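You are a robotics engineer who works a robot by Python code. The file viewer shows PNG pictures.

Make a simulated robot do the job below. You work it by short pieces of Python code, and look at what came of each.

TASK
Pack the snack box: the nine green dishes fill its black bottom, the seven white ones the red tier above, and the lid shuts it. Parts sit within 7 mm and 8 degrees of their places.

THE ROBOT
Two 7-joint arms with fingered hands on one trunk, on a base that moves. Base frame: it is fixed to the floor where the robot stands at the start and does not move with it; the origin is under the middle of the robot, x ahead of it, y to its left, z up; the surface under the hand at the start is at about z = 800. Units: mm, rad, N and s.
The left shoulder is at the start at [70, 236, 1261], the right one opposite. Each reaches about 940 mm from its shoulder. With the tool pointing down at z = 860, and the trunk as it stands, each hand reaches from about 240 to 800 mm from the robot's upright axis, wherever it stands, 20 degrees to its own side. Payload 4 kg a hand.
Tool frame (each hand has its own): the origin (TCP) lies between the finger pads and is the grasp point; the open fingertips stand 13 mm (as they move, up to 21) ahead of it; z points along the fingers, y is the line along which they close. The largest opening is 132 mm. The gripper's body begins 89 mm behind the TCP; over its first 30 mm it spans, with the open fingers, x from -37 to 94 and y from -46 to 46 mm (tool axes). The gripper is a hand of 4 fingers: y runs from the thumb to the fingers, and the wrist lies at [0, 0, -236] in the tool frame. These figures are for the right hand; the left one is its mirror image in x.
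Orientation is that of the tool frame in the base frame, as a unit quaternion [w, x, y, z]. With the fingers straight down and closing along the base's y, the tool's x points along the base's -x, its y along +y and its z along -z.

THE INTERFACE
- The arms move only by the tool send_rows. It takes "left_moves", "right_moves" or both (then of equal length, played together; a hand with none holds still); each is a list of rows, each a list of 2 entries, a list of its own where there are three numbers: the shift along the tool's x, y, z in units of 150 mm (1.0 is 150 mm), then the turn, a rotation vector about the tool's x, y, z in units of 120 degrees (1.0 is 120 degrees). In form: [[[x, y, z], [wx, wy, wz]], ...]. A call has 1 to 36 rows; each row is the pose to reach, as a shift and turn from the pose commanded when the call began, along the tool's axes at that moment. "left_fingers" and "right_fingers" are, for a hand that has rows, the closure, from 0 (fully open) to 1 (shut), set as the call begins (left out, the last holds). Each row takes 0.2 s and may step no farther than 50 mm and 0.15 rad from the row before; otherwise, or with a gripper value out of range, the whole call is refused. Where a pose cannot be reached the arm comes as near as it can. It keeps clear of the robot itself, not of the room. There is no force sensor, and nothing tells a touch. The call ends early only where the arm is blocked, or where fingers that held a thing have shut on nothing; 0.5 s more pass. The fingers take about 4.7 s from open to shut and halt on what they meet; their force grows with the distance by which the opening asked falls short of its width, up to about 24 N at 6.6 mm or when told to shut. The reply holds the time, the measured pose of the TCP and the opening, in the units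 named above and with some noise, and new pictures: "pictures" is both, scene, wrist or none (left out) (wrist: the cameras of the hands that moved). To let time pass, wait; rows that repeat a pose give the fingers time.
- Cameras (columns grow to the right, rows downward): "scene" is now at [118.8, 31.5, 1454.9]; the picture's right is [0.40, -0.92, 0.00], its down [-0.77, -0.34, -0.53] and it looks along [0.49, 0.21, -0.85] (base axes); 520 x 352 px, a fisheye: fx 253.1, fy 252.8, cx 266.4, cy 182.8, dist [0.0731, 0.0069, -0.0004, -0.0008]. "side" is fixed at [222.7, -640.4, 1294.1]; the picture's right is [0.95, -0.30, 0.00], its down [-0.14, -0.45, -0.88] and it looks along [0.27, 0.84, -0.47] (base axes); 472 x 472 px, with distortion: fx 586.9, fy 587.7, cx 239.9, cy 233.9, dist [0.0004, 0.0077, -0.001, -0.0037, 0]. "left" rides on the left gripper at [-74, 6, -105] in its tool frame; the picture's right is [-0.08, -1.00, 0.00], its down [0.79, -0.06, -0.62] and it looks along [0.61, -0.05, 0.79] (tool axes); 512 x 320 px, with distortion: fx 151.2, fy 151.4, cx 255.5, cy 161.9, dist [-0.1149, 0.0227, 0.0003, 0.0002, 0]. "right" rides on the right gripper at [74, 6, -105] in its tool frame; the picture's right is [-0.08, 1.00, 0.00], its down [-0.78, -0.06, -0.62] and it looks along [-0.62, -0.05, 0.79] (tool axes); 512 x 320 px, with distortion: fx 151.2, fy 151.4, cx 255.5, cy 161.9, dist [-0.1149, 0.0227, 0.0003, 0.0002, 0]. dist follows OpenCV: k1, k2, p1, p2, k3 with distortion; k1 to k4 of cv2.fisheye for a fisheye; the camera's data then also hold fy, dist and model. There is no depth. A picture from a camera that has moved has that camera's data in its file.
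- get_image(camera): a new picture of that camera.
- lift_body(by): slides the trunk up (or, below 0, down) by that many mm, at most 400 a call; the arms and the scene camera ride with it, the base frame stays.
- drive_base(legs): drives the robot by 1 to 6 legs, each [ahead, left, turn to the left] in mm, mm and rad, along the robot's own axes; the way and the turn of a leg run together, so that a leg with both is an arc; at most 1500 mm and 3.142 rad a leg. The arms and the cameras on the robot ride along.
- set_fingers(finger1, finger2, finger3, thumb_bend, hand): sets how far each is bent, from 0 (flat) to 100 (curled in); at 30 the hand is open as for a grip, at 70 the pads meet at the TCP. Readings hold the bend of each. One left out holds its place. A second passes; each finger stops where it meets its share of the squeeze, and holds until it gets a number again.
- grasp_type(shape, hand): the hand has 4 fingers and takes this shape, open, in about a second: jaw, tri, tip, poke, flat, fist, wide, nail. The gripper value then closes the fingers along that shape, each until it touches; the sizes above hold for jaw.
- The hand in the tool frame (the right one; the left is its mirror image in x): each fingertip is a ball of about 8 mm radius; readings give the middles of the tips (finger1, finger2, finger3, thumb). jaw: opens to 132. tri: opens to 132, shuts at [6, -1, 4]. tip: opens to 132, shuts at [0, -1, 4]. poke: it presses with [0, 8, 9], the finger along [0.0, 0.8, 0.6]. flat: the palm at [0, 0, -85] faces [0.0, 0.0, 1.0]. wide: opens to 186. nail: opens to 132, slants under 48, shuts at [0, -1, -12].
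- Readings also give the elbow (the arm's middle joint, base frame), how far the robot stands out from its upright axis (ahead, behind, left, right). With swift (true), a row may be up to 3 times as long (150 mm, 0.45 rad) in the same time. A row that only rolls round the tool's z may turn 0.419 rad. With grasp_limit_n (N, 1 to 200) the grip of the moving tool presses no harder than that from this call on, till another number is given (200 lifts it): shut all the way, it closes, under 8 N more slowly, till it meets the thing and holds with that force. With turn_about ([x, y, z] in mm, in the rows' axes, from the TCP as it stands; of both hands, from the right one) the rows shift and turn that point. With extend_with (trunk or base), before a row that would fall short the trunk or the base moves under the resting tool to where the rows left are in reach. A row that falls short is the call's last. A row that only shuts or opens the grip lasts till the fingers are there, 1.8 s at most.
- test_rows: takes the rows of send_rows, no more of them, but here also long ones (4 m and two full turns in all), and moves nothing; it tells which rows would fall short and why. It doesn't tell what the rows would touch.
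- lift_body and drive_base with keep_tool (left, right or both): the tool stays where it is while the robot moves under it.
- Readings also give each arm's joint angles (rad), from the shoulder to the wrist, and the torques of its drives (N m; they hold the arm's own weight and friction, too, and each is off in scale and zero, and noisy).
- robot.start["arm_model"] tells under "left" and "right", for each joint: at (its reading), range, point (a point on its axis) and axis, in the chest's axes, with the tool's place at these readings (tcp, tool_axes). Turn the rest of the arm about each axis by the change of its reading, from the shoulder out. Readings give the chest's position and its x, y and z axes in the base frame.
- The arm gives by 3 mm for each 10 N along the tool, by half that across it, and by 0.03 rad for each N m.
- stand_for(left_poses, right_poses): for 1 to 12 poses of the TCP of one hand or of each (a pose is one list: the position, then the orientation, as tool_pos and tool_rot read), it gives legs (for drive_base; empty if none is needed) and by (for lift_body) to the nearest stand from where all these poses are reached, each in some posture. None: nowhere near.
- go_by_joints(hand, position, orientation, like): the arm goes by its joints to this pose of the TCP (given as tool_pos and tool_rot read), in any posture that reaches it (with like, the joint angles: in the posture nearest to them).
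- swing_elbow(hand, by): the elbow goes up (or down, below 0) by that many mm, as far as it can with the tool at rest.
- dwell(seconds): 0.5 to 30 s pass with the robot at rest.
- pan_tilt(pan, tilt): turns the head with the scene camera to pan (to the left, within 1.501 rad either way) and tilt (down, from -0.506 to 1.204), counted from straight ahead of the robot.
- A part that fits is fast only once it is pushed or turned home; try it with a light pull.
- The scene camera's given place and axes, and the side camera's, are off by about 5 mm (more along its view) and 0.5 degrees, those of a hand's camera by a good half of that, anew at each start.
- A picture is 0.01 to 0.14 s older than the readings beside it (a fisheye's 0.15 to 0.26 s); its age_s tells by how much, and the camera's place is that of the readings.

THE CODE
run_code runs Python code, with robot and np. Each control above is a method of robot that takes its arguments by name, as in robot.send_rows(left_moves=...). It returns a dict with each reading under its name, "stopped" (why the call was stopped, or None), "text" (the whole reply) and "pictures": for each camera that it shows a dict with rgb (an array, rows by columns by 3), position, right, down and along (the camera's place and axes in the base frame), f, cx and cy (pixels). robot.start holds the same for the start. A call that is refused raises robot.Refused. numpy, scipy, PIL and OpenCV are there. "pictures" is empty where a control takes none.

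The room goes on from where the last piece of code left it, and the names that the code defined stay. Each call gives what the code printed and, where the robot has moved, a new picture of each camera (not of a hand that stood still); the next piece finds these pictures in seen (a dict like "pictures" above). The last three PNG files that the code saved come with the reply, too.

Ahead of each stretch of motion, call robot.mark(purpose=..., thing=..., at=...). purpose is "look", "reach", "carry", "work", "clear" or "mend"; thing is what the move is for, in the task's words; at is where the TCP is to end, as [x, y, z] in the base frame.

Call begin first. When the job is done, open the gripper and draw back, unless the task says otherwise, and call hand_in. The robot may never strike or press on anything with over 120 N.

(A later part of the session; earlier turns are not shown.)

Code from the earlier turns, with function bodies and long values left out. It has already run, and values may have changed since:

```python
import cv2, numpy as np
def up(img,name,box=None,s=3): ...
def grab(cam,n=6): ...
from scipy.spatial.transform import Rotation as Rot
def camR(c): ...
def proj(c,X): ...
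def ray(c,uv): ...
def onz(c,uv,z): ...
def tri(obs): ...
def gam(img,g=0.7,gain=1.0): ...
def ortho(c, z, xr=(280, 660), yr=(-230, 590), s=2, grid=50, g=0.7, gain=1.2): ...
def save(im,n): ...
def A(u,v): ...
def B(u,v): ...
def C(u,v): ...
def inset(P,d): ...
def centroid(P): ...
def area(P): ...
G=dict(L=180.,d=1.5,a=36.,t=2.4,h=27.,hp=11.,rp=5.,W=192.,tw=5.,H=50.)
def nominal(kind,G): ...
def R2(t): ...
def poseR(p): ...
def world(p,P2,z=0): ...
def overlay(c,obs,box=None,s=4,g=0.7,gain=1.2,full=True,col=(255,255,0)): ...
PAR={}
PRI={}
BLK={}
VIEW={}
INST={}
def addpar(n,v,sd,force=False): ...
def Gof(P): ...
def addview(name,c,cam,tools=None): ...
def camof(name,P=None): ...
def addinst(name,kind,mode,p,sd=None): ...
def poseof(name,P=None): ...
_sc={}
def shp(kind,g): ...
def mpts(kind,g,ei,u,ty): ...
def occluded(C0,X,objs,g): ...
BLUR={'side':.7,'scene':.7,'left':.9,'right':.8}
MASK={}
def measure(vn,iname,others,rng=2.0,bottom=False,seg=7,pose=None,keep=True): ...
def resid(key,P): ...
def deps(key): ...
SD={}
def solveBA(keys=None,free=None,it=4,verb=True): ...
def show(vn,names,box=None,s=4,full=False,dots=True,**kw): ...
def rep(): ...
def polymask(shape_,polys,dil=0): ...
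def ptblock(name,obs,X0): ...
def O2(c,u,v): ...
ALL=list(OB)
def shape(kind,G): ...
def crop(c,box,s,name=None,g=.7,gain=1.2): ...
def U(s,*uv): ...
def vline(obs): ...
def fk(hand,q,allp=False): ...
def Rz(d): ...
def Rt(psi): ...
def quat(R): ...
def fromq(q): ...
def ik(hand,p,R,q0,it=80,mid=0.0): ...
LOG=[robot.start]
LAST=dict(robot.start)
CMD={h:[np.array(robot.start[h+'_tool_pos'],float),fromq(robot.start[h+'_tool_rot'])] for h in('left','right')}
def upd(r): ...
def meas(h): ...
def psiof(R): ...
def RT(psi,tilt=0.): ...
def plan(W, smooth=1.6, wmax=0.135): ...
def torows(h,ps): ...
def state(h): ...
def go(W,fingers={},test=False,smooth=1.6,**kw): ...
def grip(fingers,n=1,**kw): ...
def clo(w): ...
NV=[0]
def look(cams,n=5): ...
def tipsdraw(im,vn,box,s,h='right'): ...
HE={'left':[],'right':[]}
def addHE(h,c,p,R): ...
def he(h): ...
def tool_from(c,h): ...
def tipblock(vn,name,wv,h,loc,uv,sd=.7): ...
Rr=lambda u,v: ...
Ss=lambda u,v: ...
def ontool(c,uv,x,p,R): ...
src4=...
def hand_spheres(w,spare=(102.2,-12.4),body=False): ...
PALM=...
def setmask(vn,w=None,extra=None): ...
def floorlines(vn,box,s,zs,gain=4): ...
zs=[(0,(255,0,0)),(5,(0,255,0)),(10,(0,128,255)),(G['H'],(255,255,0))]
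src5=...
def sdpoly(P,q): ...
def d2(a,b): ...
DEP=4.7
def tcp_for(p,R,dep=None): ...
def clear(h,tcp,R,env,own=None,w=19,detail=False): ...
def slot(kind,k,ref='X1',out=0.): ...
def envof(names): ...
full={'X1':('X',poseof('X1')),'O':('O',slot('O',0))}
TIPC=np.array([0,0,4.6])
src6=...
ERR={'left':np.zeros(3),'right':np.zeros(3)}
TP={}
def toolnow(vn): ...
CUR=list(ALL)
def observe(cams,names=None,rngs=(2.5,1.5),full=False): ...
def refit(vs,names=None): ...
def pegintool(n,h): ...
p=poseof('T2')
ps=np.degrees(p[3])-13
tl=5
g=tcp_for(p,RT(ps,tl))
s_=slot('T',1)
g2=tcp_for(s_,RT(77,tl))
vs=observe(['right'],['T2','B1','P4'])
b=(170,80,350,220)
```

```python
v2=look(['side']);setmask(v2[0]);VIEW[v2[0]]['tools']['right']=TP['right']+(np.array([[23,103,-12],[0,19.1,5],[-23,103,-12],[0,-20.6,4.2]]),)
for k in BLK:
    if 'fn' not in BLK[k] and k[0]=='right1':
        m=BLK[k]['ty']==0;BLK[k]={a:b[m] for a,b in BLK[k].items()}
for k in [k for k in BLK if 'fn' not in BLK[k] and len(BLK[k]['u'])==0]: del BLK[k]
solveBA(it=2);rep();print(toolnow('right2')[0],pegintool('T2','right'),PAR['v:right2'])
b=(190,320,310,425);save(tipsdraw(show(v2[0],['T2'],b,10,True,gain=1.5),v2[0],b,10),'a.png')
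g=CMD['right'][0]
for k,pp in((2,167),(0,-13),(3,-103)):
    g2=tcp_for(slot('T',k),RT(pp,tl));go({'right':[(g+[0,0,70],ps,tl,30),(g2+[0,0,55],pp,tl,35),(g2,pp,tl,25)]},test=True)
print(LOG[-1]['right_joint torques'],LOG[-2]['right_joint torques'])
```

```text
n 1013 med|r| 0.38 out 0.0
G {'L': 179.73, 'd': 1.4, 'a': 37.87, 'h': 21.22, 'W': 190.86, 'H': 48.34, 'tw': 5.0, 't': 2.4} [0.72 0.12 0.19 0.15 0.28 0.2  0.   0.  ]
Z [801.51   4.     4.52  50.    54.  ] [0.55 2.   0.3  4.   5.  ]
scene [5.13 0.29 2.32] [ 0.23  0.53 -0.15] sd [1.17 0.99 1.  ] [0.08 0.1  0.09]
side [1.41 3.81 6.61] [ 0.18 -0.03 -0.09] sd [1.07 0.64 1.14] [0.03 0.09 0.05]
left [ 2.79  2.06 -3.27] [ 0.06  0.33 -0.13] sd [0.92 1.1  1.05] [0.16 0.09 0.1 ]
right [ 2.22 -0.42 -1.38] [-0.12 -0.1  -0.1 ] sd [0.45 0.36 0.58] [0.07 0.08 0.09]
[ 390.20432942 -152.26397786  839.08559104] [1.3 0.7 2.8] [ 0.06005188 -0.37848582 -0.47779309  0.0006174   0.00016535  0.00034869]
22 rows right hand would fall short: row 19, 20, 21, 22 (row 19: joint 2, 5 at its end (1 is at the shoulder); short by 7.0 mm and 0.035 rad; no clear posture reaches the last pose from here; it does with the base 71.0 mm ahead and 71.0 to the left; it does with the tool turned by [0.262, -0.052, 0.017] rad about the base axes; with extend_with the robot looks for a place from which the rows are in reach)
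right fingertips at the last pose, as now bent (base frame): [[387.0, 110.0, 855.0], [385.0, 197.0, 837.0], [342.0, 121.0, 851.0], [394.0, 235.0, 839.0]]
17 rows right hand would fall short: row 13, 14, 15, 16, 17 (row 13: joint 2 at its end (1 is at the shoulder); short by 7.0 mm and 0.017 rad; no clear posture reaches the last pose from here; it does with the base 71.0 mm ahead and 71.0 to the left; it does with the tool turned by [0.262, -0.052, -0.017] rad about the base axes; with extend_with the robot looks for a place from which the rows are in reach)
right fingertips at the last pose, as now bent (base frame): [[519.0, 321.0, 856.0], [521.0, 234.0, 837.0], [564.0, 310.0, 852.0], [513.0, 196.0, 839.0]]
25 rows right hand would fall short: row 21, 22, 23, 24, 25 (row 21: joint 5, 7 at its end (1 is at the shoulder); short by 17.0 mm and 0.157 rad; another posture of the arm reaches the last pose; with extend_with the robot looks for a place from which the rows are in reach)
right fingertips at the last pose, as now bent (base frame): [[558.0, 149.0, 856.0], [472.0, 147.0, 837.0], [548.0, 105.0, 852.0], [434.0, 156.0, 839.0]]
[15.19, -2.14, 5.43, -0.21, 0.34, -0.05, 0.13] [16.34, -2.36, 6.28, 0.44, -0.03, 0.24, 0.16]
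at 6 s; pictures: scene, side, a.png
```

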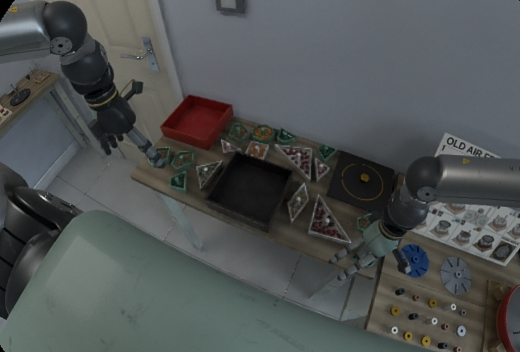

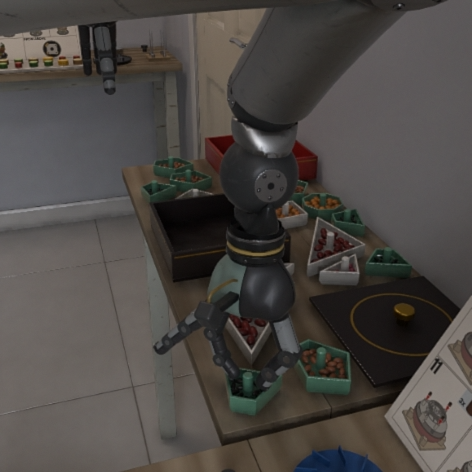

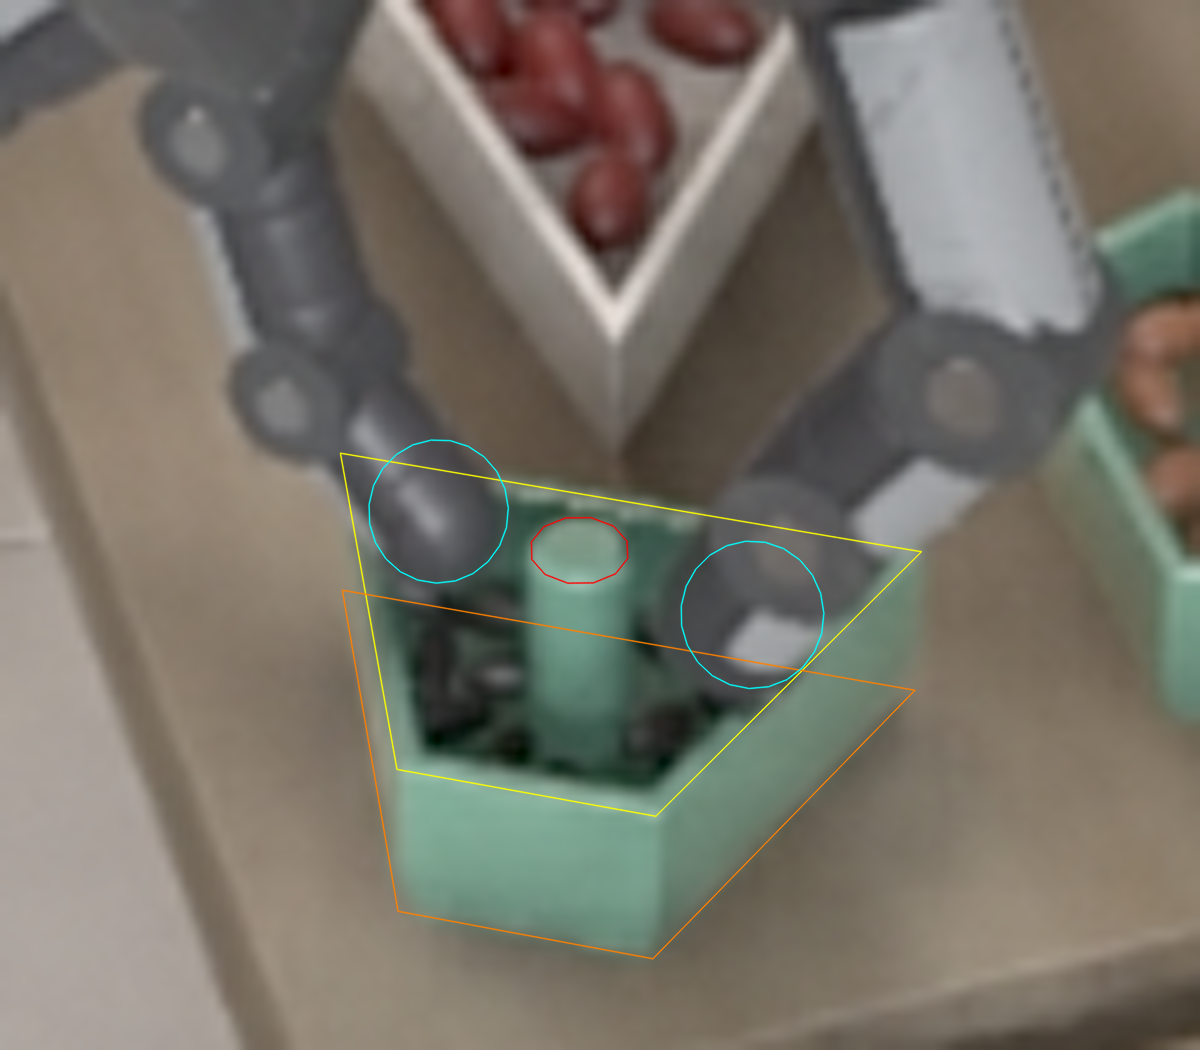

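```python
print([ (l['chest position'],l['chest axes'][2]) for l in LOG])
p,R=TP['right'];tgt=CMD['right'][0]+R@[1.2,.5,0]+[0,0,-.8]
r=go({'right':[(tgt,ps,tl,5)]},{'right':clo(16)},smooth=.5)
vs=observe(['right'],['T2','B1','P4']);print(pegintool('T2','right'),LAST['right_fingertips'],LAST['right_joint torques'],poseof('T2'))
b=(170,80,350,220);save(tipsdraw(show(vs[0],['T2'],b,6,True,gain=1.5),vs[0],b,6),'b.png')
```

```text
[([2.6, 2.3, 1261.3], [0.0024, 0.0019, 1.0]), ([2.6, 2.3, 1261.3], [0.0024, 0.0019, 1.0]), ([3.0, 2.0, 1260.1], [0.0024, 0.001, 1.0]), ([3.0, 1.9, 1260.0], [0.0019, 0.001, 1.0])]
right t 6.4 pos [ 389.5 -152.1  836.4] err [ 1.4  1.2 -0.2] rot err [ 0.24 -0.06 -0.01] grip 16.8 q [ 1.76  0.48 -2.2   2.1  -1.07 -0.06  0.76] stopped None
right4 tool [ 389.4 -152.3  836.6] err [1.3 1.  0. ] [ 0.1  -0.2  -0.01] view [0.88 0.5  0.23] [-0.02  0.08  0.05]
[0.9 0.1 0.2] [[23.5, 98.4, -8.4], [0.0, 8.6, 1.5], [-22.9, 98.0, -8.8], [0.3, -15.2, 1.8]] [16.33, -1.15, 6.22, 1.39, -0.03, 0.51, 0.07] [ 388.67883381 -152.92391675  822.73518107    1.01460875    0.            0.        ]
at 6 s; pictures: scene, right, side, b.png
```

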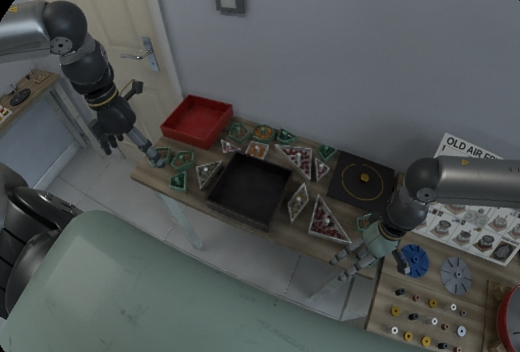

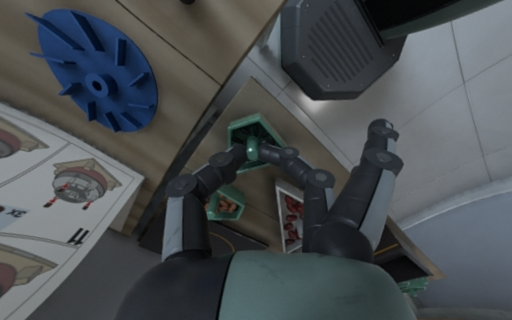

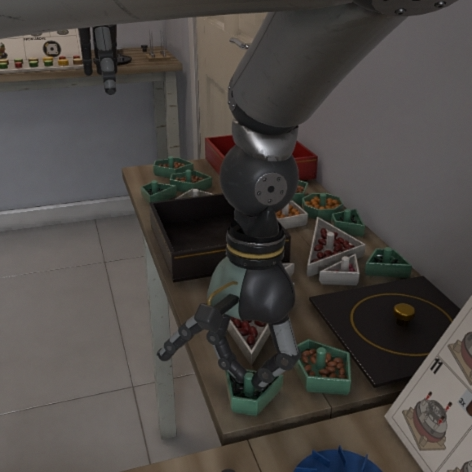

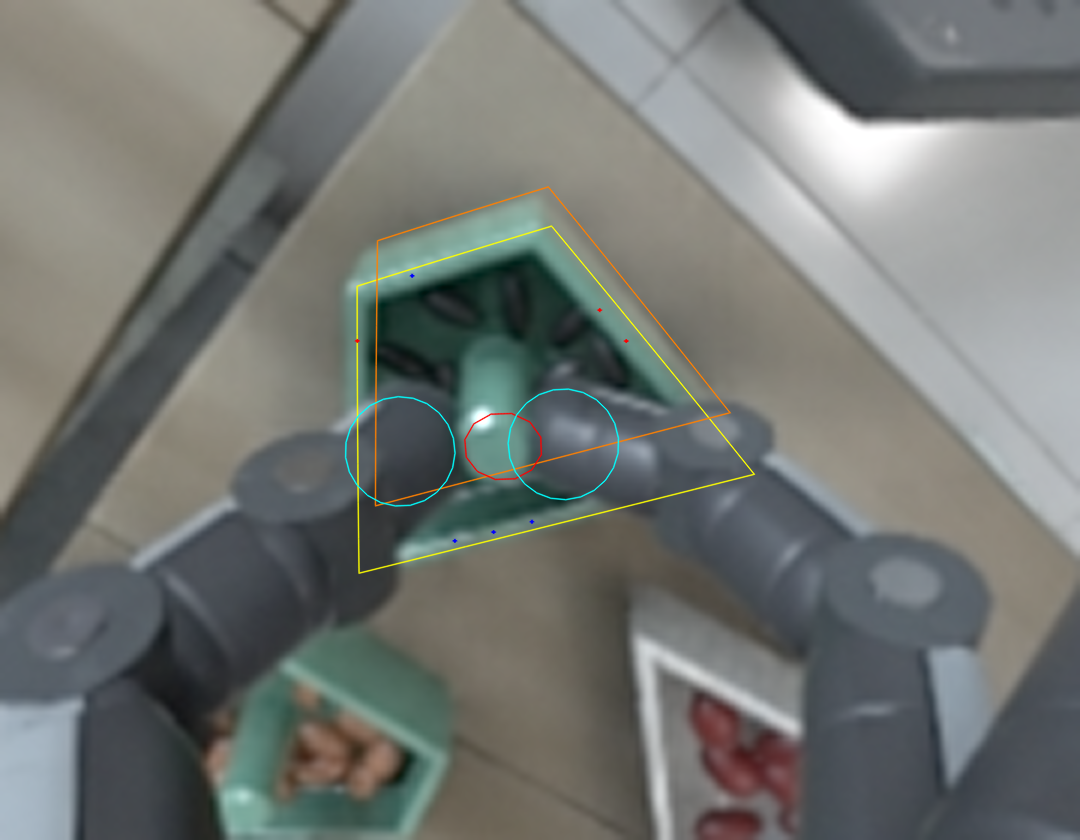

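```python
print(LAST['text'])
v2=look(['side']);setmask(v2[0]);VIEW[v2[0]]['tools']['right']=TP['right']+(np.array(LAST['right_fingertips']),)
b=(140,300,310,425);save(tipsdraw(show(v2[0],['T2'],b,8,True,gain=1.5),v2[0],b,8),'a.png')
b=(170,80,430,220);save(tipsdraw(show(vs[0],[],b,6,True,gain=1.8),vs[0],b,6),'b.png')
print(robot.test_rows(right_moves=[[[0,0,0],[0,0,0]]])['text'])
```

```text
clock: 6.4
left_tool_pos: [315.5, 431.5, 1047.6]
left_tool_rot: [-0.001, 0.0, 1.0, -0.001]
left_grip_width: 132.2
left_shape: jaw
left_bend: [30.0, 30.0, 30.0, 30.0]
left_fingertips: [[-23.2, 73.8, 4.7], [0.1, 73.8, 4.5], [23.1, 74.4, 4.9], [0.5, -75.6, 3.6]]
left_joint angles: [0.229, 2.204, -0.271, 2.388, -1.1, 0.414, -2.386]
left_joint torques: [4.53, 12.9, 5.55, -2.47, -0.15, 0.03, -0.05]
left_elbow: [55.2, 520.3, 1460.1]
right_tool_pos: [389.5, -152.1, 836.4]
right_tool_rot: [-0.039, -0.383, 0.923, -0.015]
right_grip_width: 16.8
right_shape: tip
right_bend: [7.0, 70.0, 7.0, 65.0]
right_fingertips: [[23.5, 98.4, -8.4], [0.0, 8.6, 1.5], [-22.9, 98.0, -8.8], [0.3, -15.2, 1.8]]
right_joint angles: [1.758, 0.476, -2.204, 2.1, -1.072, -0.063, 0.756]
right_joint torques: [16.33, -1.15, 6.22, 1.39, -0.03, 0.51, 0.07]
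right_elbow: [386.7, -374.0, 1302.7]
right joints allow a turn about the tool's z of: [2.269, -3.84]
trunk travel left (down, up): [-740.0, 200.0]
robot x, y, heading: [1.5, 2.3, -0.002]
stands out: [461.0, 288.0, 606.0, 449.0]
chest position: [3.8, 1.2, 1259.8]
chest axes: [[1.0, 0.0001, -0.0027], [-0.0001, 1.0, -0.001], [0.0027, 0.001, 1.0]]
head pan, tilt: [0.415, 1.004]
every row is in reach
right fingertips at the last pose, as now bent (base frame): [[302.0, -99.0, 847.0], [380.0, -146.0, 835.0], [335.0, -67.0, 843.0], [398.0, -163.0, 835.0]]
at 6 s; pictures: scene, side, a.png, b.png
```

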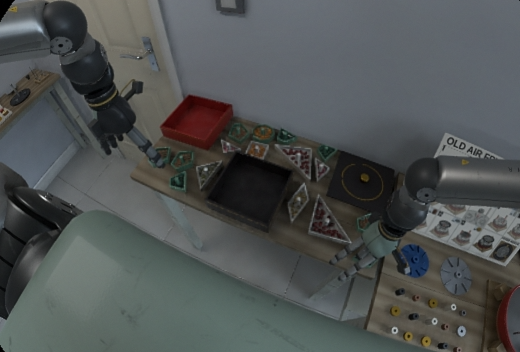

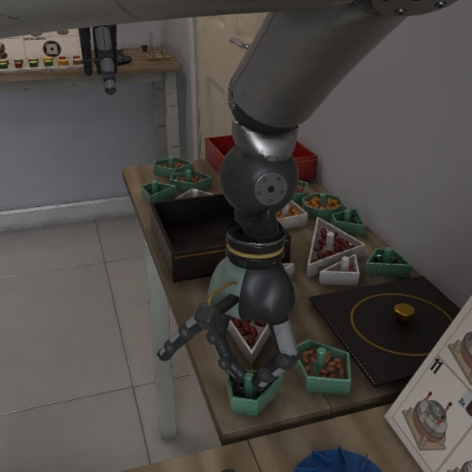

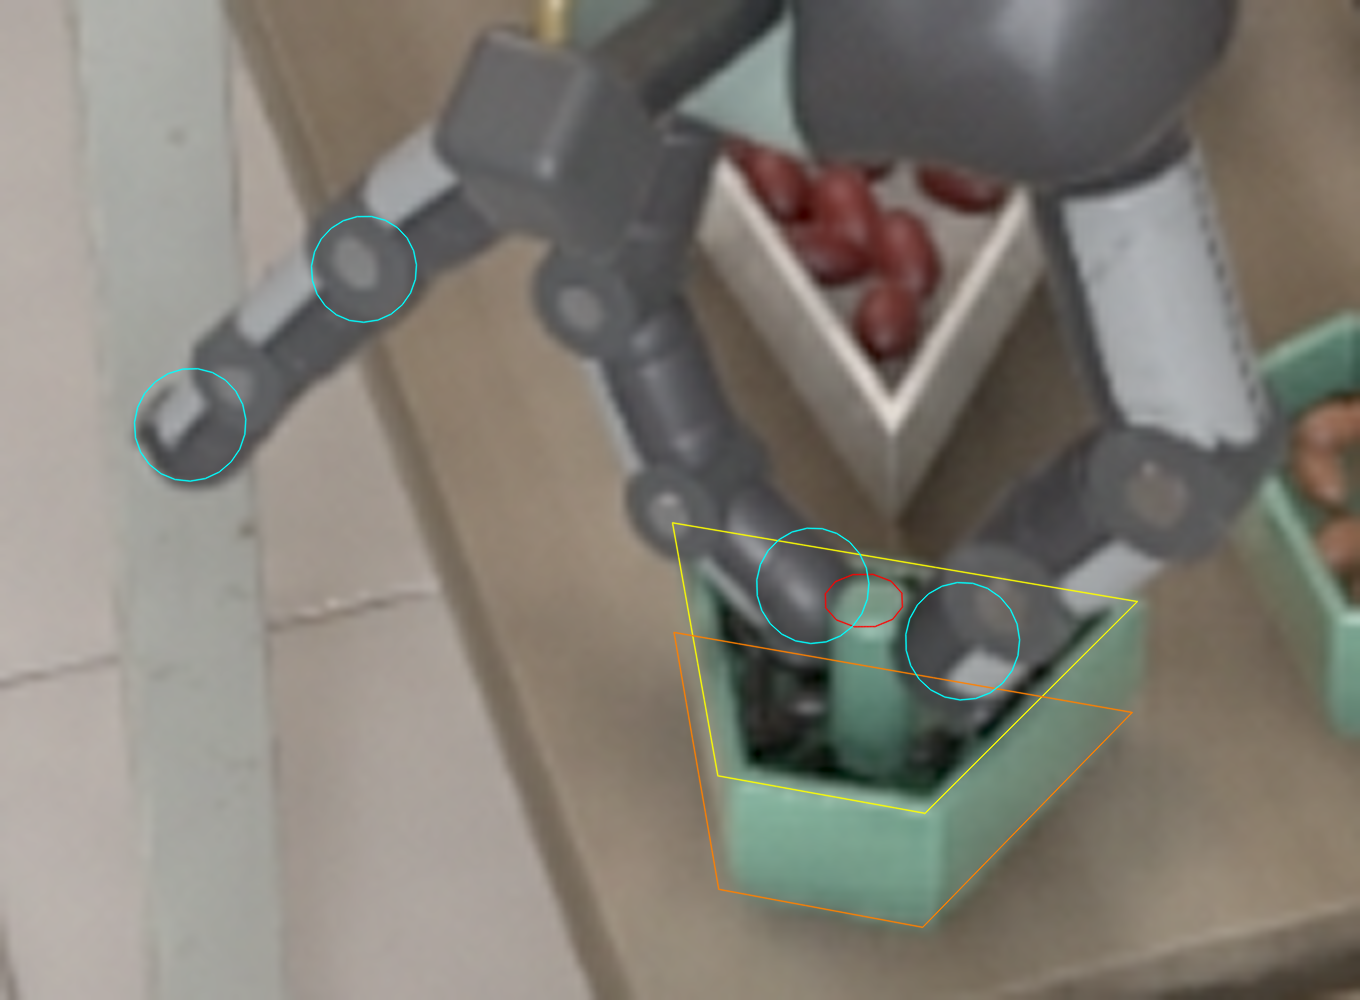

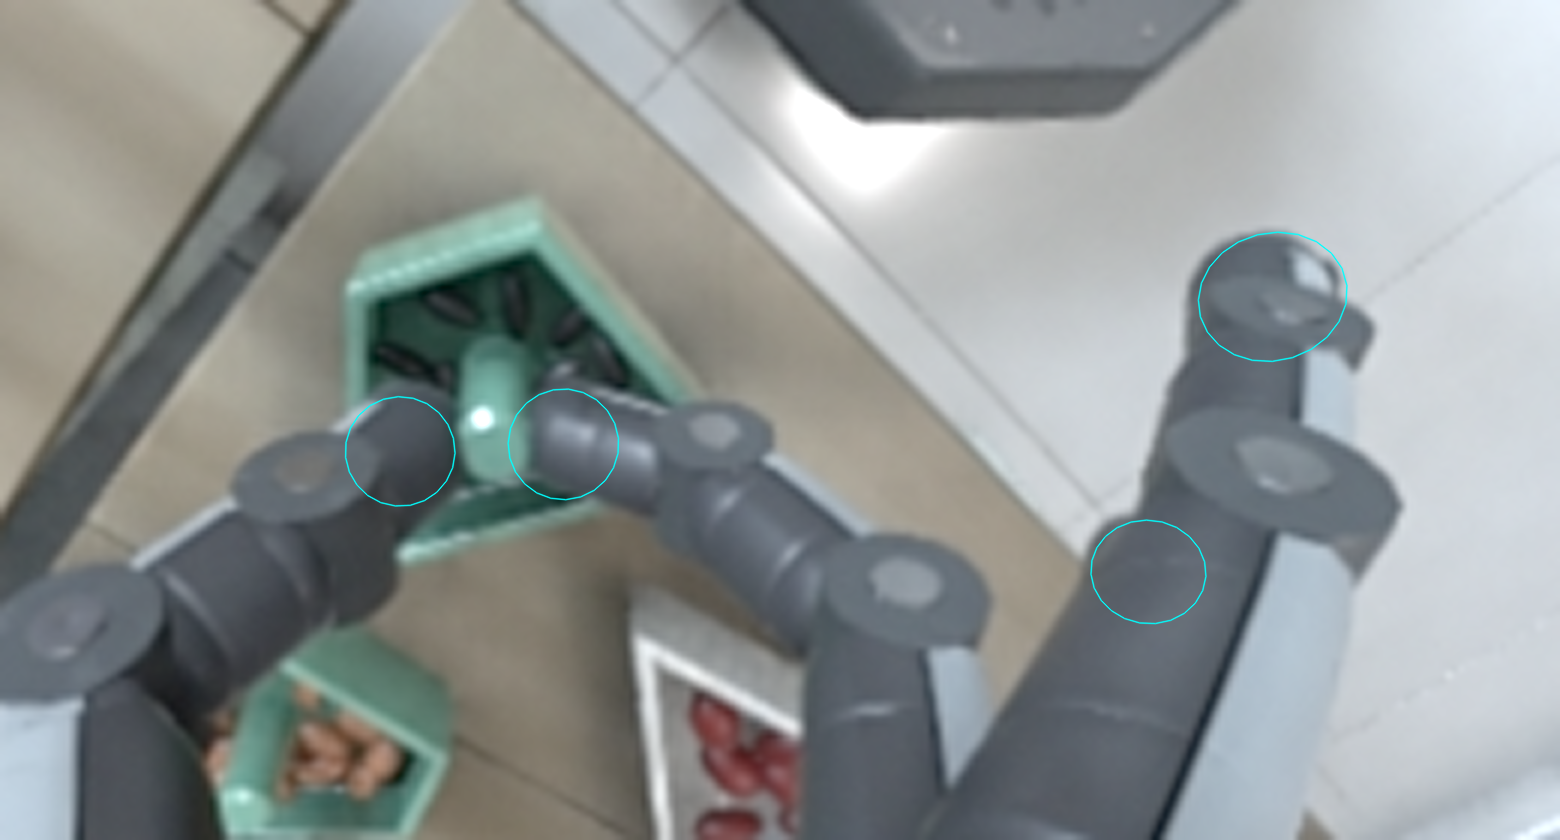

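```python
for k in [k for k in BLK if k[0]=='right4' and k[1]=='T2']: del BLK[k]
r=grip({'right':1.0},grasp_limit_n=12);print(LAST['right_joint torques'])
vs=observe(['right'],['B1','P4']);print(pegintool('T2','right'))
b=(170,80,430,220);save(tipsdraw(show(vs[0],['T2'],b,6,True,gain=1.8),vs[0],b,6),'b.png')
```

```text
right t 8.3 pos [ 387.2 -153.   835.7] err [-0.9  0.3 -0.9] rot err [ 0.28 -0.17 -0.01] grip 12.5 q [ 1.76  0.48 -2.2   2.1  -1.07 -0.06  0.76] stopped None
 tips [[22.8, 83.3, 0.5], [-0.5, 9.9, 3.1], [-23.3, 79.1, 2.2], [0.3, -14.2, 2.4]] [21.0, 70.0, 25.0, 66.0]
[17.12, -1.33, 6.3, 0.19, -0.26, 0.42, 0.07]
right6 tool [ 388.2 -152.9  836.1] err [ 0.2  0.4 -0.5] [ 0.17 -0.16 -0.02] view [ 0.19  0.08 -0.13] [-0.01  0.02 -0.01]
[-0.2 -0.3 -0.4]
at 8 s; pictures: scene, right, side, b.png
```

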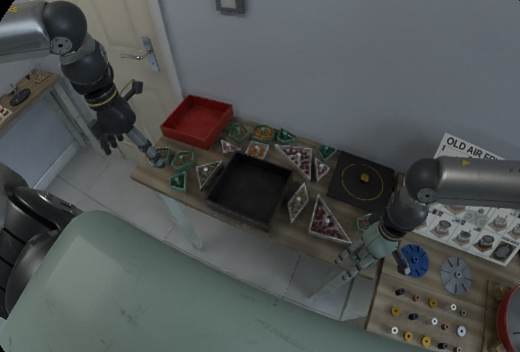

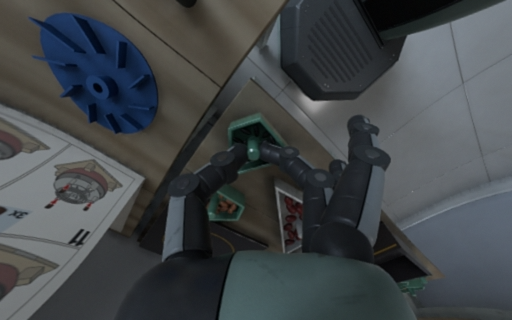

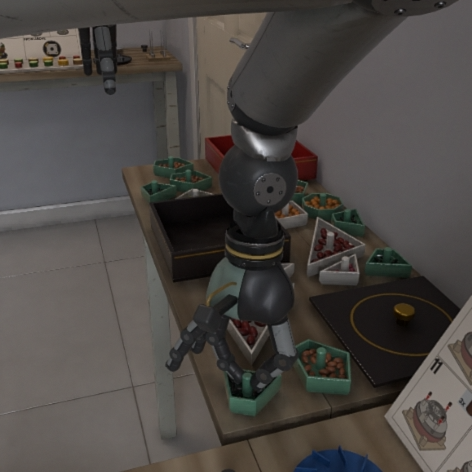

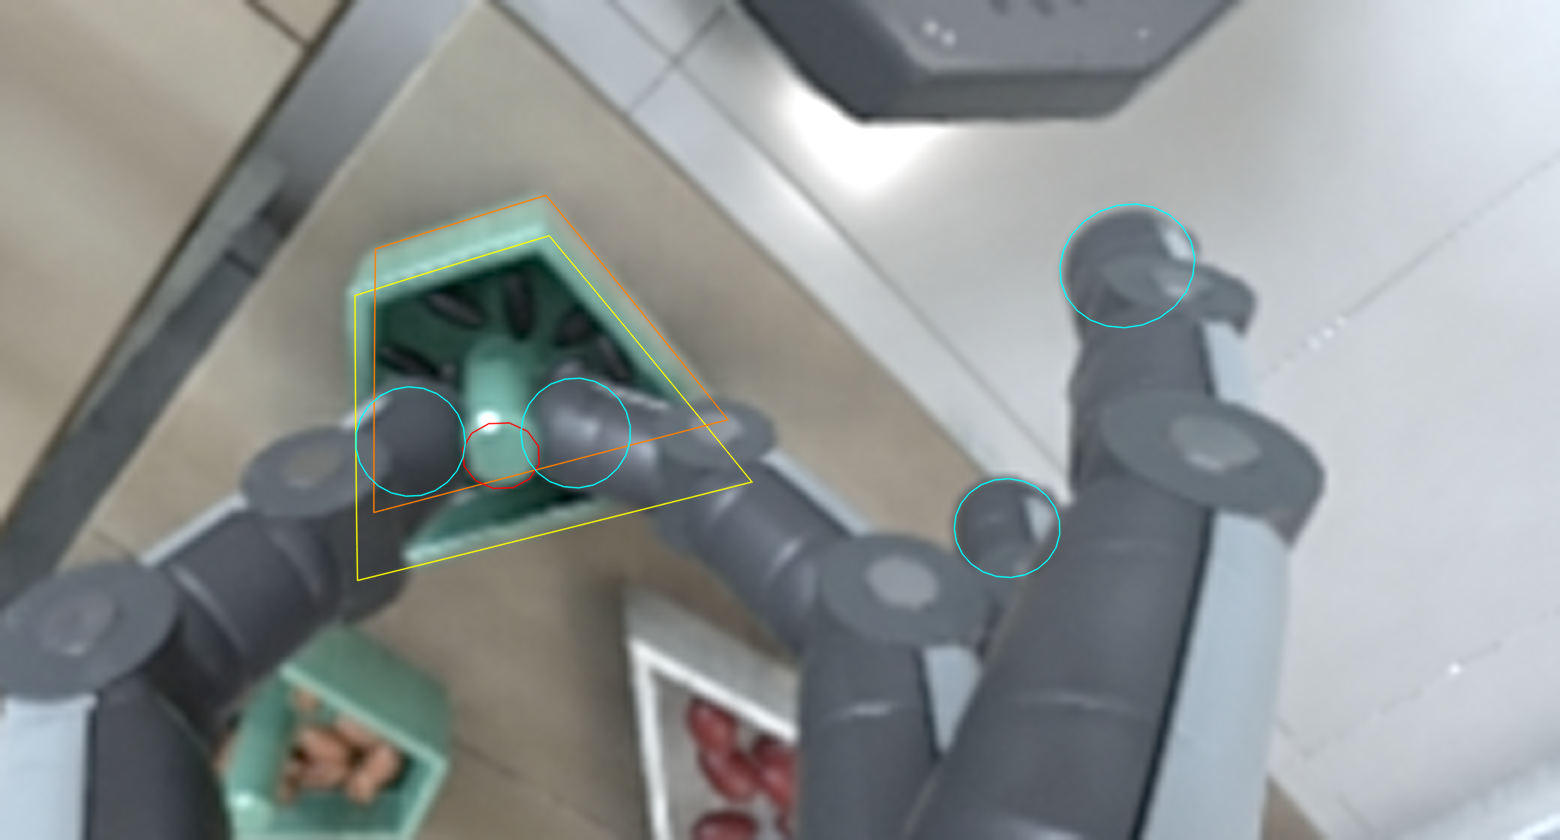

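```python
r=upd(robot.set_fingers(finger1=0,finger3=0,hand='right'));state('right');print(LAST['right_fingertips'],LAST['right_bend'],LAST['right_shape'],LAST['right_joint torques'])
vs=observe(['right'],['B1','P4']);print(pegintool('T2','right'))
b=(170,80,430,220);save(tipsdraw(show(vs[0],['T2'],b,6,True,gain=1.8),vs[0],b,6),'b.png')
```

```text
right t 9.2 pos [ 387.3 -152.8  835.7] err [-0.8  0.5 -0.9] rot err [ 0.24 -0.06 -0.01] grip 100.4 q [ 1.76  0.48 -2.2   2.1  -1.07 -0.06  0.76] stopped None
[[22.1, 98.3, -8.9], [-0.5, 9.9, 3.1], [-23.0, 96.0, -6.7], [0.3, -14.2, 2.4]] [6.0, 70.0, 8.0, 66.0] fingers [17.05, -1.21, 5.87, 0.52, -0.19, 0.27, 0.06]
right7 tool [ 388.4 -152.5  836.1] err [ 0.3  0.8 -0.5] [ 0.17 -0.15 -0.02] view [ 0.22  0.22 -0.08] [-0.02  0.03 -0.01]
[ 0.1 -0.5 -0.3]
at 9 s; pictures: scene, right, side, b.png
```

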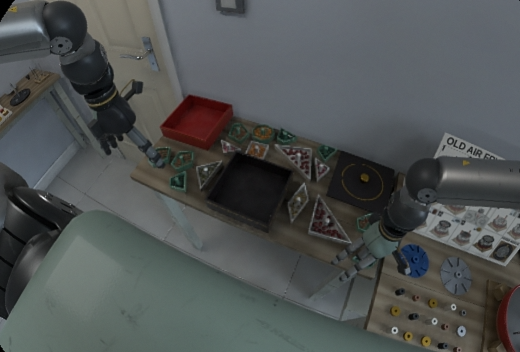

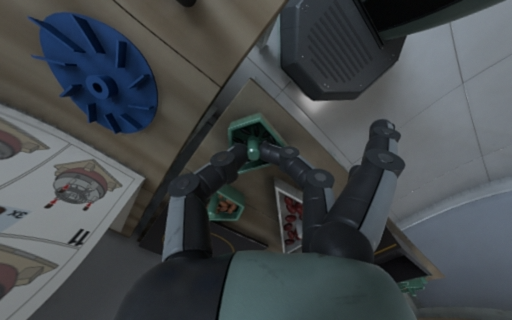

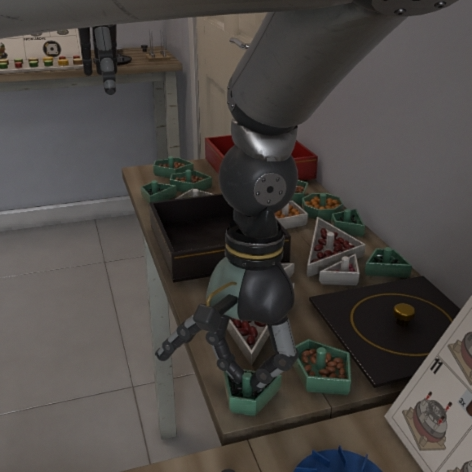

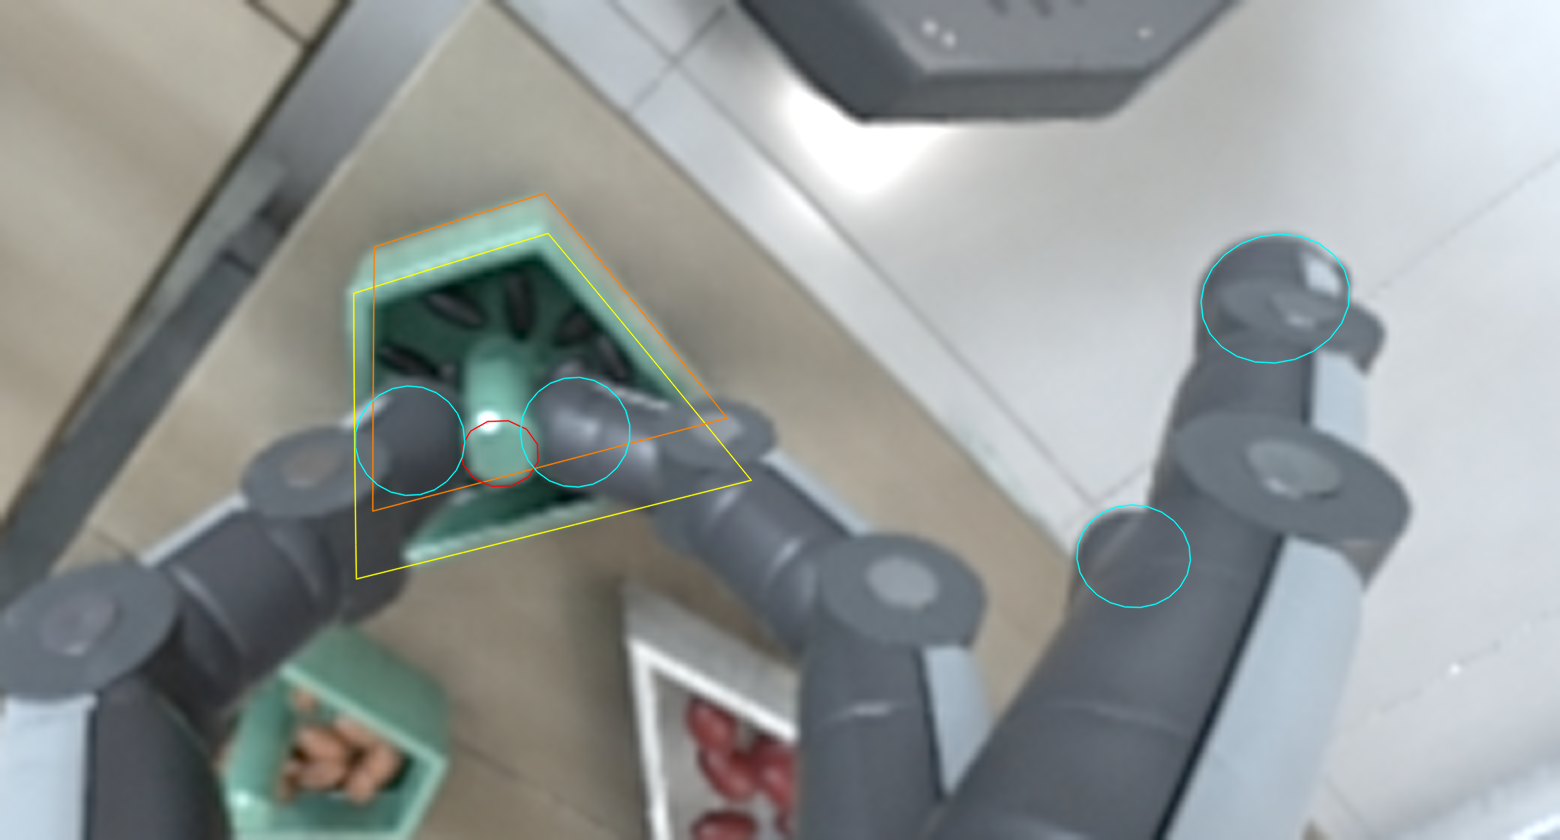

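```python
src7=r'''
HELD={}
def toP(X,R):
    yaw=np.arctan2(R[1,0]-R[0,1],R[0,0]+R[1,1])
    for i in range(3):
        v=Rot.from_matrix(R@Rot.from_rotvec([0,0,-yaw]).as_matrix()).as_rotvec();yaw+=v[2]
    return np.r_[X,yaw,v[0],v[1]]
def take(h,n):
    p,R=TP[h];o=poseof(n);HELD[h]=dict(n=n,t=(o[:3]-p)@R,R=R.T@poseR(o));CUR.remove(n)
def heldpose(h):
    p,R=TP[h];H=HELD[h];return toP(p+R@H['t'],R@H['R'])
def fitheld(h,vs,rngs=(3,2,1.5),sd=(2,2,1.5,.08,.06,.06),bottom=True):
    H=HELD[h];n=H['n']+'@%d'%NV[0];o=heldpose(h);addinst(n,H['n'][0],'free',o,list(sd))
    for rng in rngs:
        for vn in vs: measure(vn,n,CUR,rng,bottom=bottom and VIEW[vn]['cam']=='side')
        solveBA([(v,n) for v in vs],['o:'+n],it=3,verb=False)
    o2=poseof(n);p,R=TP[h];H['t']=(o2[:3]-p)@R;H['R']=R.T@poseR(o2);H['inst']=n
    print('held',n,o2[:3].round(1),np.degrees(o2[3:]).round(1),'change',(o2-o)[:3].round(1),np.degrees(o2-o)[3:].round(1),'sd',SD['o:'+n][:3].round(2),np.degrees(SD['o:'+n][3:]).round(1),'peg',pegintool(n,h),[len(BLK[(v,n)]['u']) if (v,n) in BLK else 0 for v in vs])
    return n
def around(vn,X,w,hh):
    u=proj(camof(vn),X);Hh,Ww=VIEW[vn]['c']['rgb'].shape[:2]
    x=int(np.clip(u[0]-w/2,0,Ww-w));y=int(np.clip(u[1]-hh/2,0,Hh-hh));return (x,y,x+w,y+hh)
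def panel(vs,names,X,fn='a.png',extra={}):
    ims=[]
    for vn in vs:
        cam=VIEW[vn]['cam']
        if cam=='scene': continue
        w,hh,s=(240,170,4) if cam in HE else (110,136,5)
        b=around(vn,X,w,hh);im=show(vn,names,b,s,gain=1.6)
        c=camof(vn)
        for k,p in extra.items():
            Xw=world(p,shp(k[0],G)[0])
            for a_,b_ in zip(Xw,np.roll(Xw,-1,0)):
                uv=(proj(c,np.linspace(a_,b_,6))-b[:2]+.5)*s-.5;cv2.polylines(im,[np.round(uv*16).astype(np.int32)],False,(255,0,255),1,cv2.LINE_AA,4)
        ims.append(im)
    save(np.hstack(ims),fn)
'''
exec(src7)
take('right','T2');s_=slot('T',1)
robot.mark(purpose='carry',thing='green trapezoid dish',at=[float(s_[0]),float(s_[1]),840.])
g=CMD['right'][0]
r=go({'right':[(g+[0,0,12],ps,tl,7),(g+[0,0,72],ps,tl,22)]});print(LAST['right_fingertips'],LAST['right_bend'])
vs=observe(['right','side'],['B1','P4','R','S1','B2','X1']);n=fitheld('right',vs);panel(vs,[n],poseof(n)[:3])
```

```text
right t 10.9 pos [ 388.7 -152.9  909.5] err [0.6 0.4 0.9] rot err [ 0.28 -0.17 -0.01] grip 102.7 q [ 1.92  0.52 -2.13  2.21 -1.15  0.09  0.82] stopped None
[[22.9, 99.9, -9.7], [-0.5, 9.9, 3.1], [-22.3, 98.5, -9.2], [0.3, -14.2, 2.4]] [3.0, 70.0, 5.0, 66.0]
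right8 tool [ 388.2 -152.1  908.9] err [0.2 1.2 0.3] [ 0.26 -0.25  0.01] view [ 0.23  0.09 -0.17] [-0.05  0.06 -0.01]
held T2@8 [ 387.8 -152.5  894.9] [59.7 -0.8  1. ] change [-0.8 -0.  -0.6] [ 1.5 -0.9  1.1] sd [0.28 0.95 0.98] [1.3 0.9 1.2] peg [0.3 0.  0.3] [3, 11]
at 11 s; pictures: scene, right, side, a.png
```

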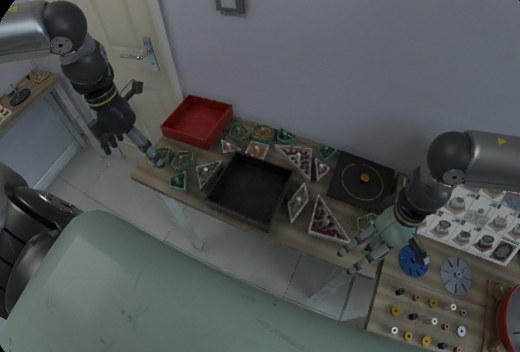

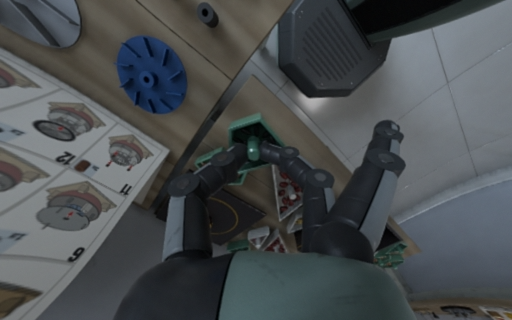

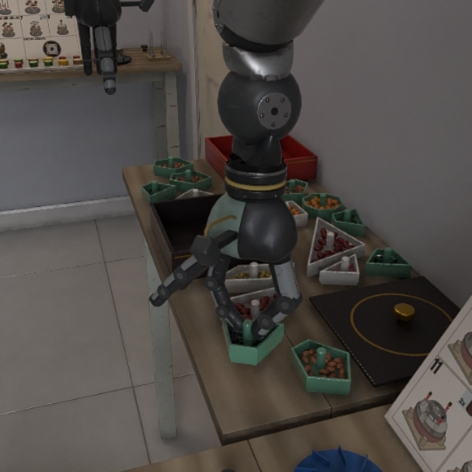

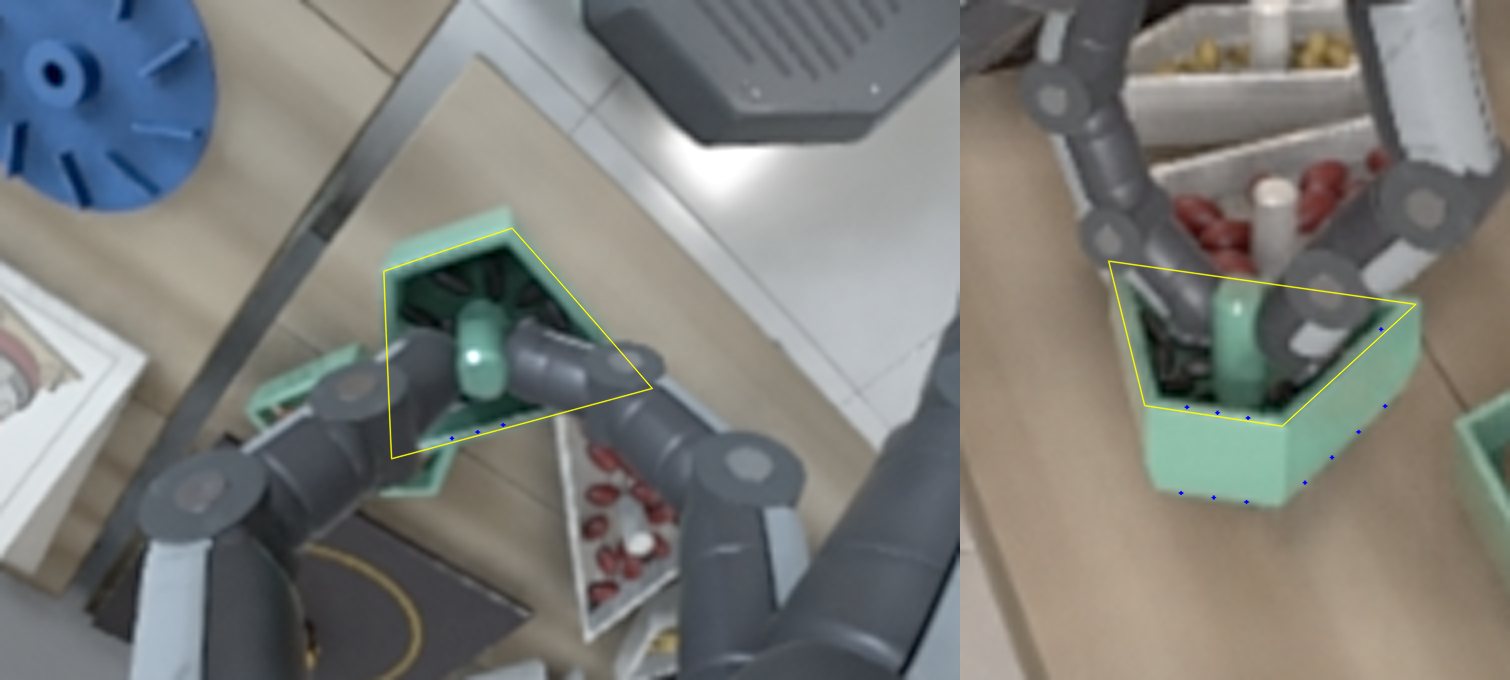

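```python
s=open('fit.py').read()
s=s.replace("PAR={};PRI={};BLK={};VIEW={};INST={}","").replace("MASK={}","").replace("SD={}","")
s=s.replace("GK=['L','d','a','h','W','H','tw','t']","GK=['L','d','a','h','W','H','tw','t','cb']")
s=s.replace("Al=np.stack([Sm,So,So,Si])","Al=np.stack([Sm,So+(Si-So)*(g['cb']/g['t'] if kind!='X' else 0),So,Si])")
s=s.replace("Sx=Sm if ty==0 else So;","Sx=Sm if ty==0 else So+(Si-So)*cb/t;")
s=s.replace("    objs=[(INST[o]","    cb=0 if kind=='X' else g['cb'];bottom=bottom and kind!='X'\n    objs=[(INST[o]")
s=s.replace("x+no*t/2-[0,0,hh],x+[0,0,hh]","x+no*(t/2-cb)-[0,0,hh],x+no*cb+[0,0,hh]")
s=s.replace("if abs((q[5]-q[0])@nv)<5: continue","if -(q[5]-q[0])@nv<4: continue")
s=s.replace("chk+= [W(x+e3","x=x+(no*cb if ty==1 else 0)\n                chk+= [W(x+e3")
s=s.replace("bad=(L[:,1]<L[:,0]*.97)","bad=(L[:,1]<L[:,0]*(.97 if kind!='X' and cand[j][7][1]<.9 else .97))")
print(s[s.find('if cand[j][2]==0:\n            L='):][:330])
```

```text
if cand[j][2]==0:
            L=x.sum(2);bad=(L[:,1]<L[:,0]*(.97 if kind!='X' and cand[j][7][1]<.9 else .97))
            if kind!='X': bad|=(L[:,1]<L[:,2]*.9)
            c2=np.where(bad,1e18,cost)
        else: c2=cost
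        b=int(np.argmin(c2))
        if c2[b]>1e17 or b<2 or b>len(ds)-3 or cost[b-1]<cost[b] or cost[b+1]<co
at 11 s; pictures: none, as the robot has not moved
```

```python
s=s.replace("""bad=(L[:,1]<L[:,0]*(.97 if kind!='X' and cand[j][7][1]<.9 else .97))
            if kind!='X': bad|=(L[:,1]<L[:,2]*.9)""","""wide=cand[j][7][1]>.75;fr=FR[cand[j][0]]
            if kind=='X': bad=(L[:,1]<L[:,2]*1.0) if not fr else (L[:,1]<L[:,0]*.6)
            else: bad=(L[:,1]<L[:,0]*(.97 if not wide else .85 if fr else .6))|(L[:,1]<L[:,2]*(1.03 if wide else .9))""")
s=s.replace("cand=[];chk=[]","cand=[];chk=[];FR={}").replace("            if ty==1 and not front","            FR[i]=front\n            if ty==1 and not front")
s=s.replace("return dd,np.sqrt(cost[b]/npx*3/cu),x[b]","return dd,np.sqrt(cost[b]/npx*3/cu),x[b],cost[b]/npx")
s=s.replace("        out.append((cd[0]","        COST[(vn,iname,cd[0],cd[2],round(cd[1]*8))]=r[3]\n        out.append((cd[0]")
s=s.replace("c['position']=c['position']+e[:3]@v['R'];c['right'],c['down'],c['along']=R","""c['position']=c['position']+e[:3]@v['R']
    if v.get('st'):
        e=P[v['st']];Q=cv2.Rodrigues(e[3:])[0];o=np.array([450,215,820.]);c['position']=Q@(c['position']-o)+o+e[:3];R=R@Q.T
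    c['right'],c['down'],c['along']=R""")
s=s.replace("R=camR(c),tools=tools)","R=camR(c),tools=tools,st=STAND[0] if cam!='side' else None)")
s=s.replace("'v:'+key[0],'o:'+key[1]]","'v:'+key[0],'o:'+key[1]]+([VIEW[key[0]]['st']] if VIEW[key[0]].get('st') else [])")
COST={};STAND=[None]
exec(s);open('fit2.py','w').write(s)
PAR['G']=np.r_[PAR['G'],2.];PRI['G']=(np.array([180,1.5,38,23,191,50,5.5,2.4,2.]),np.array([5,1,3,3,5,3,.001,.001,1.]));PAR['G'][3]+=1.7;PAR['G'][5]+=1.7;PAR['Z'][0]-=1.7;PAR['Z'][1]=5.7;PRI['Z'][0][1]=5.7;PAR['G'][6]=5.5;G.update(Gof(PAR));_sc.clear()
res={}
for t_ in (2.,2.4,2.8,3.2,3.6):
  for bl in (.6,.8,1.0):
    PAR['G'][7]=t_;COST={};BLUR['right']=bl
    for vn,k in [('right1','T2'),('right2','T2'),('right1','B1'),('right1','P4'),('right2','B1')]: measure(vn,k,ALL,1.5)
    res[(t_,bl)]=COST
com=set.intersection(*[set(v) for v in res.values()]);print(len(com))
for k,v in res.items(): print(k,np.exp(np.mean([np.log(v[c]) for c in com])).round(1))
```

```text
41
(2.0, 0.6) 106.9
(2.0, 0.8) 67.9
(2.0, 1.0) 65.7
(2.4, 0.6) 93.1
(2.4, 0.8) 65.8
(2.4, 1.0) 71.0
(2.8, 0.6) 77.7
(2.8, 0.8) 61.6
(2.8, 1.0) 73.6
(3.2, 0.6) 76.6
(3.2, 0.8) 72.0
(3.2, 1.0) 90.6
(3.6, 0.6) 77.6
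(3.6, 0.8) 79.7
(3.6, 1.0) 101.4
at 11 s; pictures: none, as the robot has not moved
```

```python
PAR['G'][7]=2.7;PRI['G'][0][7]=2.7;BLUR['right']=.8;G.update(Gof(PAR))
for rng in (1.5,1.3):
    for vn in ['scene0','side0','right0','left0','right1','scene1','right2']:
        for k in ALL: measure(vn,k,ALL,rng,bottom=(vn in('side0','right1','right2')))
    for k in CUR: measure('right8',k,CUR+['T2@8'],rng,bottom=True)
    solveBA([k for k in BLK if '@' not in k[1]],it=3)
rep();print({k:PAR[k].round(4) for k in PAR if k.startswith('v:r')})
toolnow('right8');HELD['right']['t'];n=fitheld('right',vs);panel(vs,[n],poseof(n)[:3])
for st in [(110,320,0),(120,330,0)]:
    ch=np.array([st[0],st[1],1261+st[2]])
    for p,R in [((486,-138,838),Rt(0)),((638,424,850),Rt(0)),((638,424,930),Rt(0)),((390,215,840),RT(167,5))]:
        q,e,el=ik('right',np.array(p)-ch,R,LAST['right_joint angles'],mid=.1);print(p,q.round(2),round(e,1),(el+ch).round(0))
```

```text
n 1046 med|r| 0.33 out 0.0
n 1058 med|r| 0.33 out 0.0
G {'L': 179.86, 'd': 1.14, 'a': 37.99, 'h': 23.24, 'W': 191.59, 'H': 50.57, 'tw': 5.5, 't': 2.7, 'cb': 2.3} [0.65 0.11 0.17 0.24 0.33 0.28 0.   0.   0.16]
Z [799.46   5.7    4.12  50.    54.  ] [0.57 2.   0.35 4.   5.  ]
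scene [5.3  1.39 1.68] [ 0.37  0.53 -0.1 ] sd [1.32 1.26 0.98] [0.1  0.11 0.09]
side [0.46 3.1  4.95] [ 0.16  0.07 -0.04] sd [1.09 0.65 1.14] [0.03 0.09 0.05]
left [ 2.42  1.69 -4.81] [ 0.08  0.2  -0.08] sd [0.91 1.14 1.13] [0.18 0.1  0.1 ]
right [ 1.96 -0.44 -1.52] [-0.2  -0.05 -0.02] sd [0.43 0.32 0.56] [0.06 0.08 0.08]
{'v:right0': array([ 0.2114, -0.1523,  0.1853,  0.0002,  0.0002, -0.0001]), 'v:right1': array([-0.5658,  0.4306,  0.1401, -0.0006, -0.0011, -0.0002]), 'v:right2': array([-0.1622, -0.4163, -0.2406,  0.0008, -0.0005,  0.0001]), 'v:right4': array([0.4436, 0.0761, 0.0839, 0.    , 0.001 , 0.0002]), 'v:right6': array([ 0.0134, -0.0175, -0.0381,  0.0001,  0.    ,  0.0001]), 'v:right7': array([ 0.0534,  0.0503, -0.039 , -0.0001,  0.0001, -0.0001]), 'v:right8': array([ 0.0344,  0.0227, -0.1027, -0.0005,  0.0003, -0.0001])}
held T2@8 [ 388.3 -153.1  895.1] [59.3 -1.2  0.3] change [ 0.4 -0.3  0.3] [-0.4 -0.4 -0.7] sd [0.56 0.96 0.99] [1.6 1.2 2.4] peg [ 0.3 -0.3  0. ] [3, 7]
(486, -138, 838) [ 1.45  1.45 -1.81  1.96 -1.25 -0.15  0.5 ] 0.0 [ 249. -259. 1245.]
(638, 424, 850) [ 1.58 -0.22 -1.98  1.07 -1.21  0.2   1.33] 0.0 [ 510.  186. 1253.]
(638, 424, 930) [ 1.8  -0.2  -2.01  1.2  -1.19  0.38  1.43] 0.0 [ 506.  180. 1324.]
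(390, 215, 840) [ 1.65  0.26 -2.14  2.42 -1.2  -0.41 -0.83] 0.0 [ 519.   17. 1271.]
(486, -138, 838) [ 1.43  1.48 -1.79  1.97 -1.24 -0.15  0.46] 0.0 [ 246. -251. 1245.]
(638, 424, 850) [ 1.59 -0.17 -1.98  1.17 -1.2   0.18  1.37] 0.0 [ 524.  181. 1258.]
(638, 424, 930) [ 1.81 -0.16 -2.    1.29 -1.18  0.36  1.47] 0.0 [ 519.  176. 1329.]
(390, 215, 840) [ 1.64  0.28 -2.15  2.46 -1.2  -0.44 -0.81] 0.0 [ 529.   23. 1269.]
at 11 s; pictures: a.png
```

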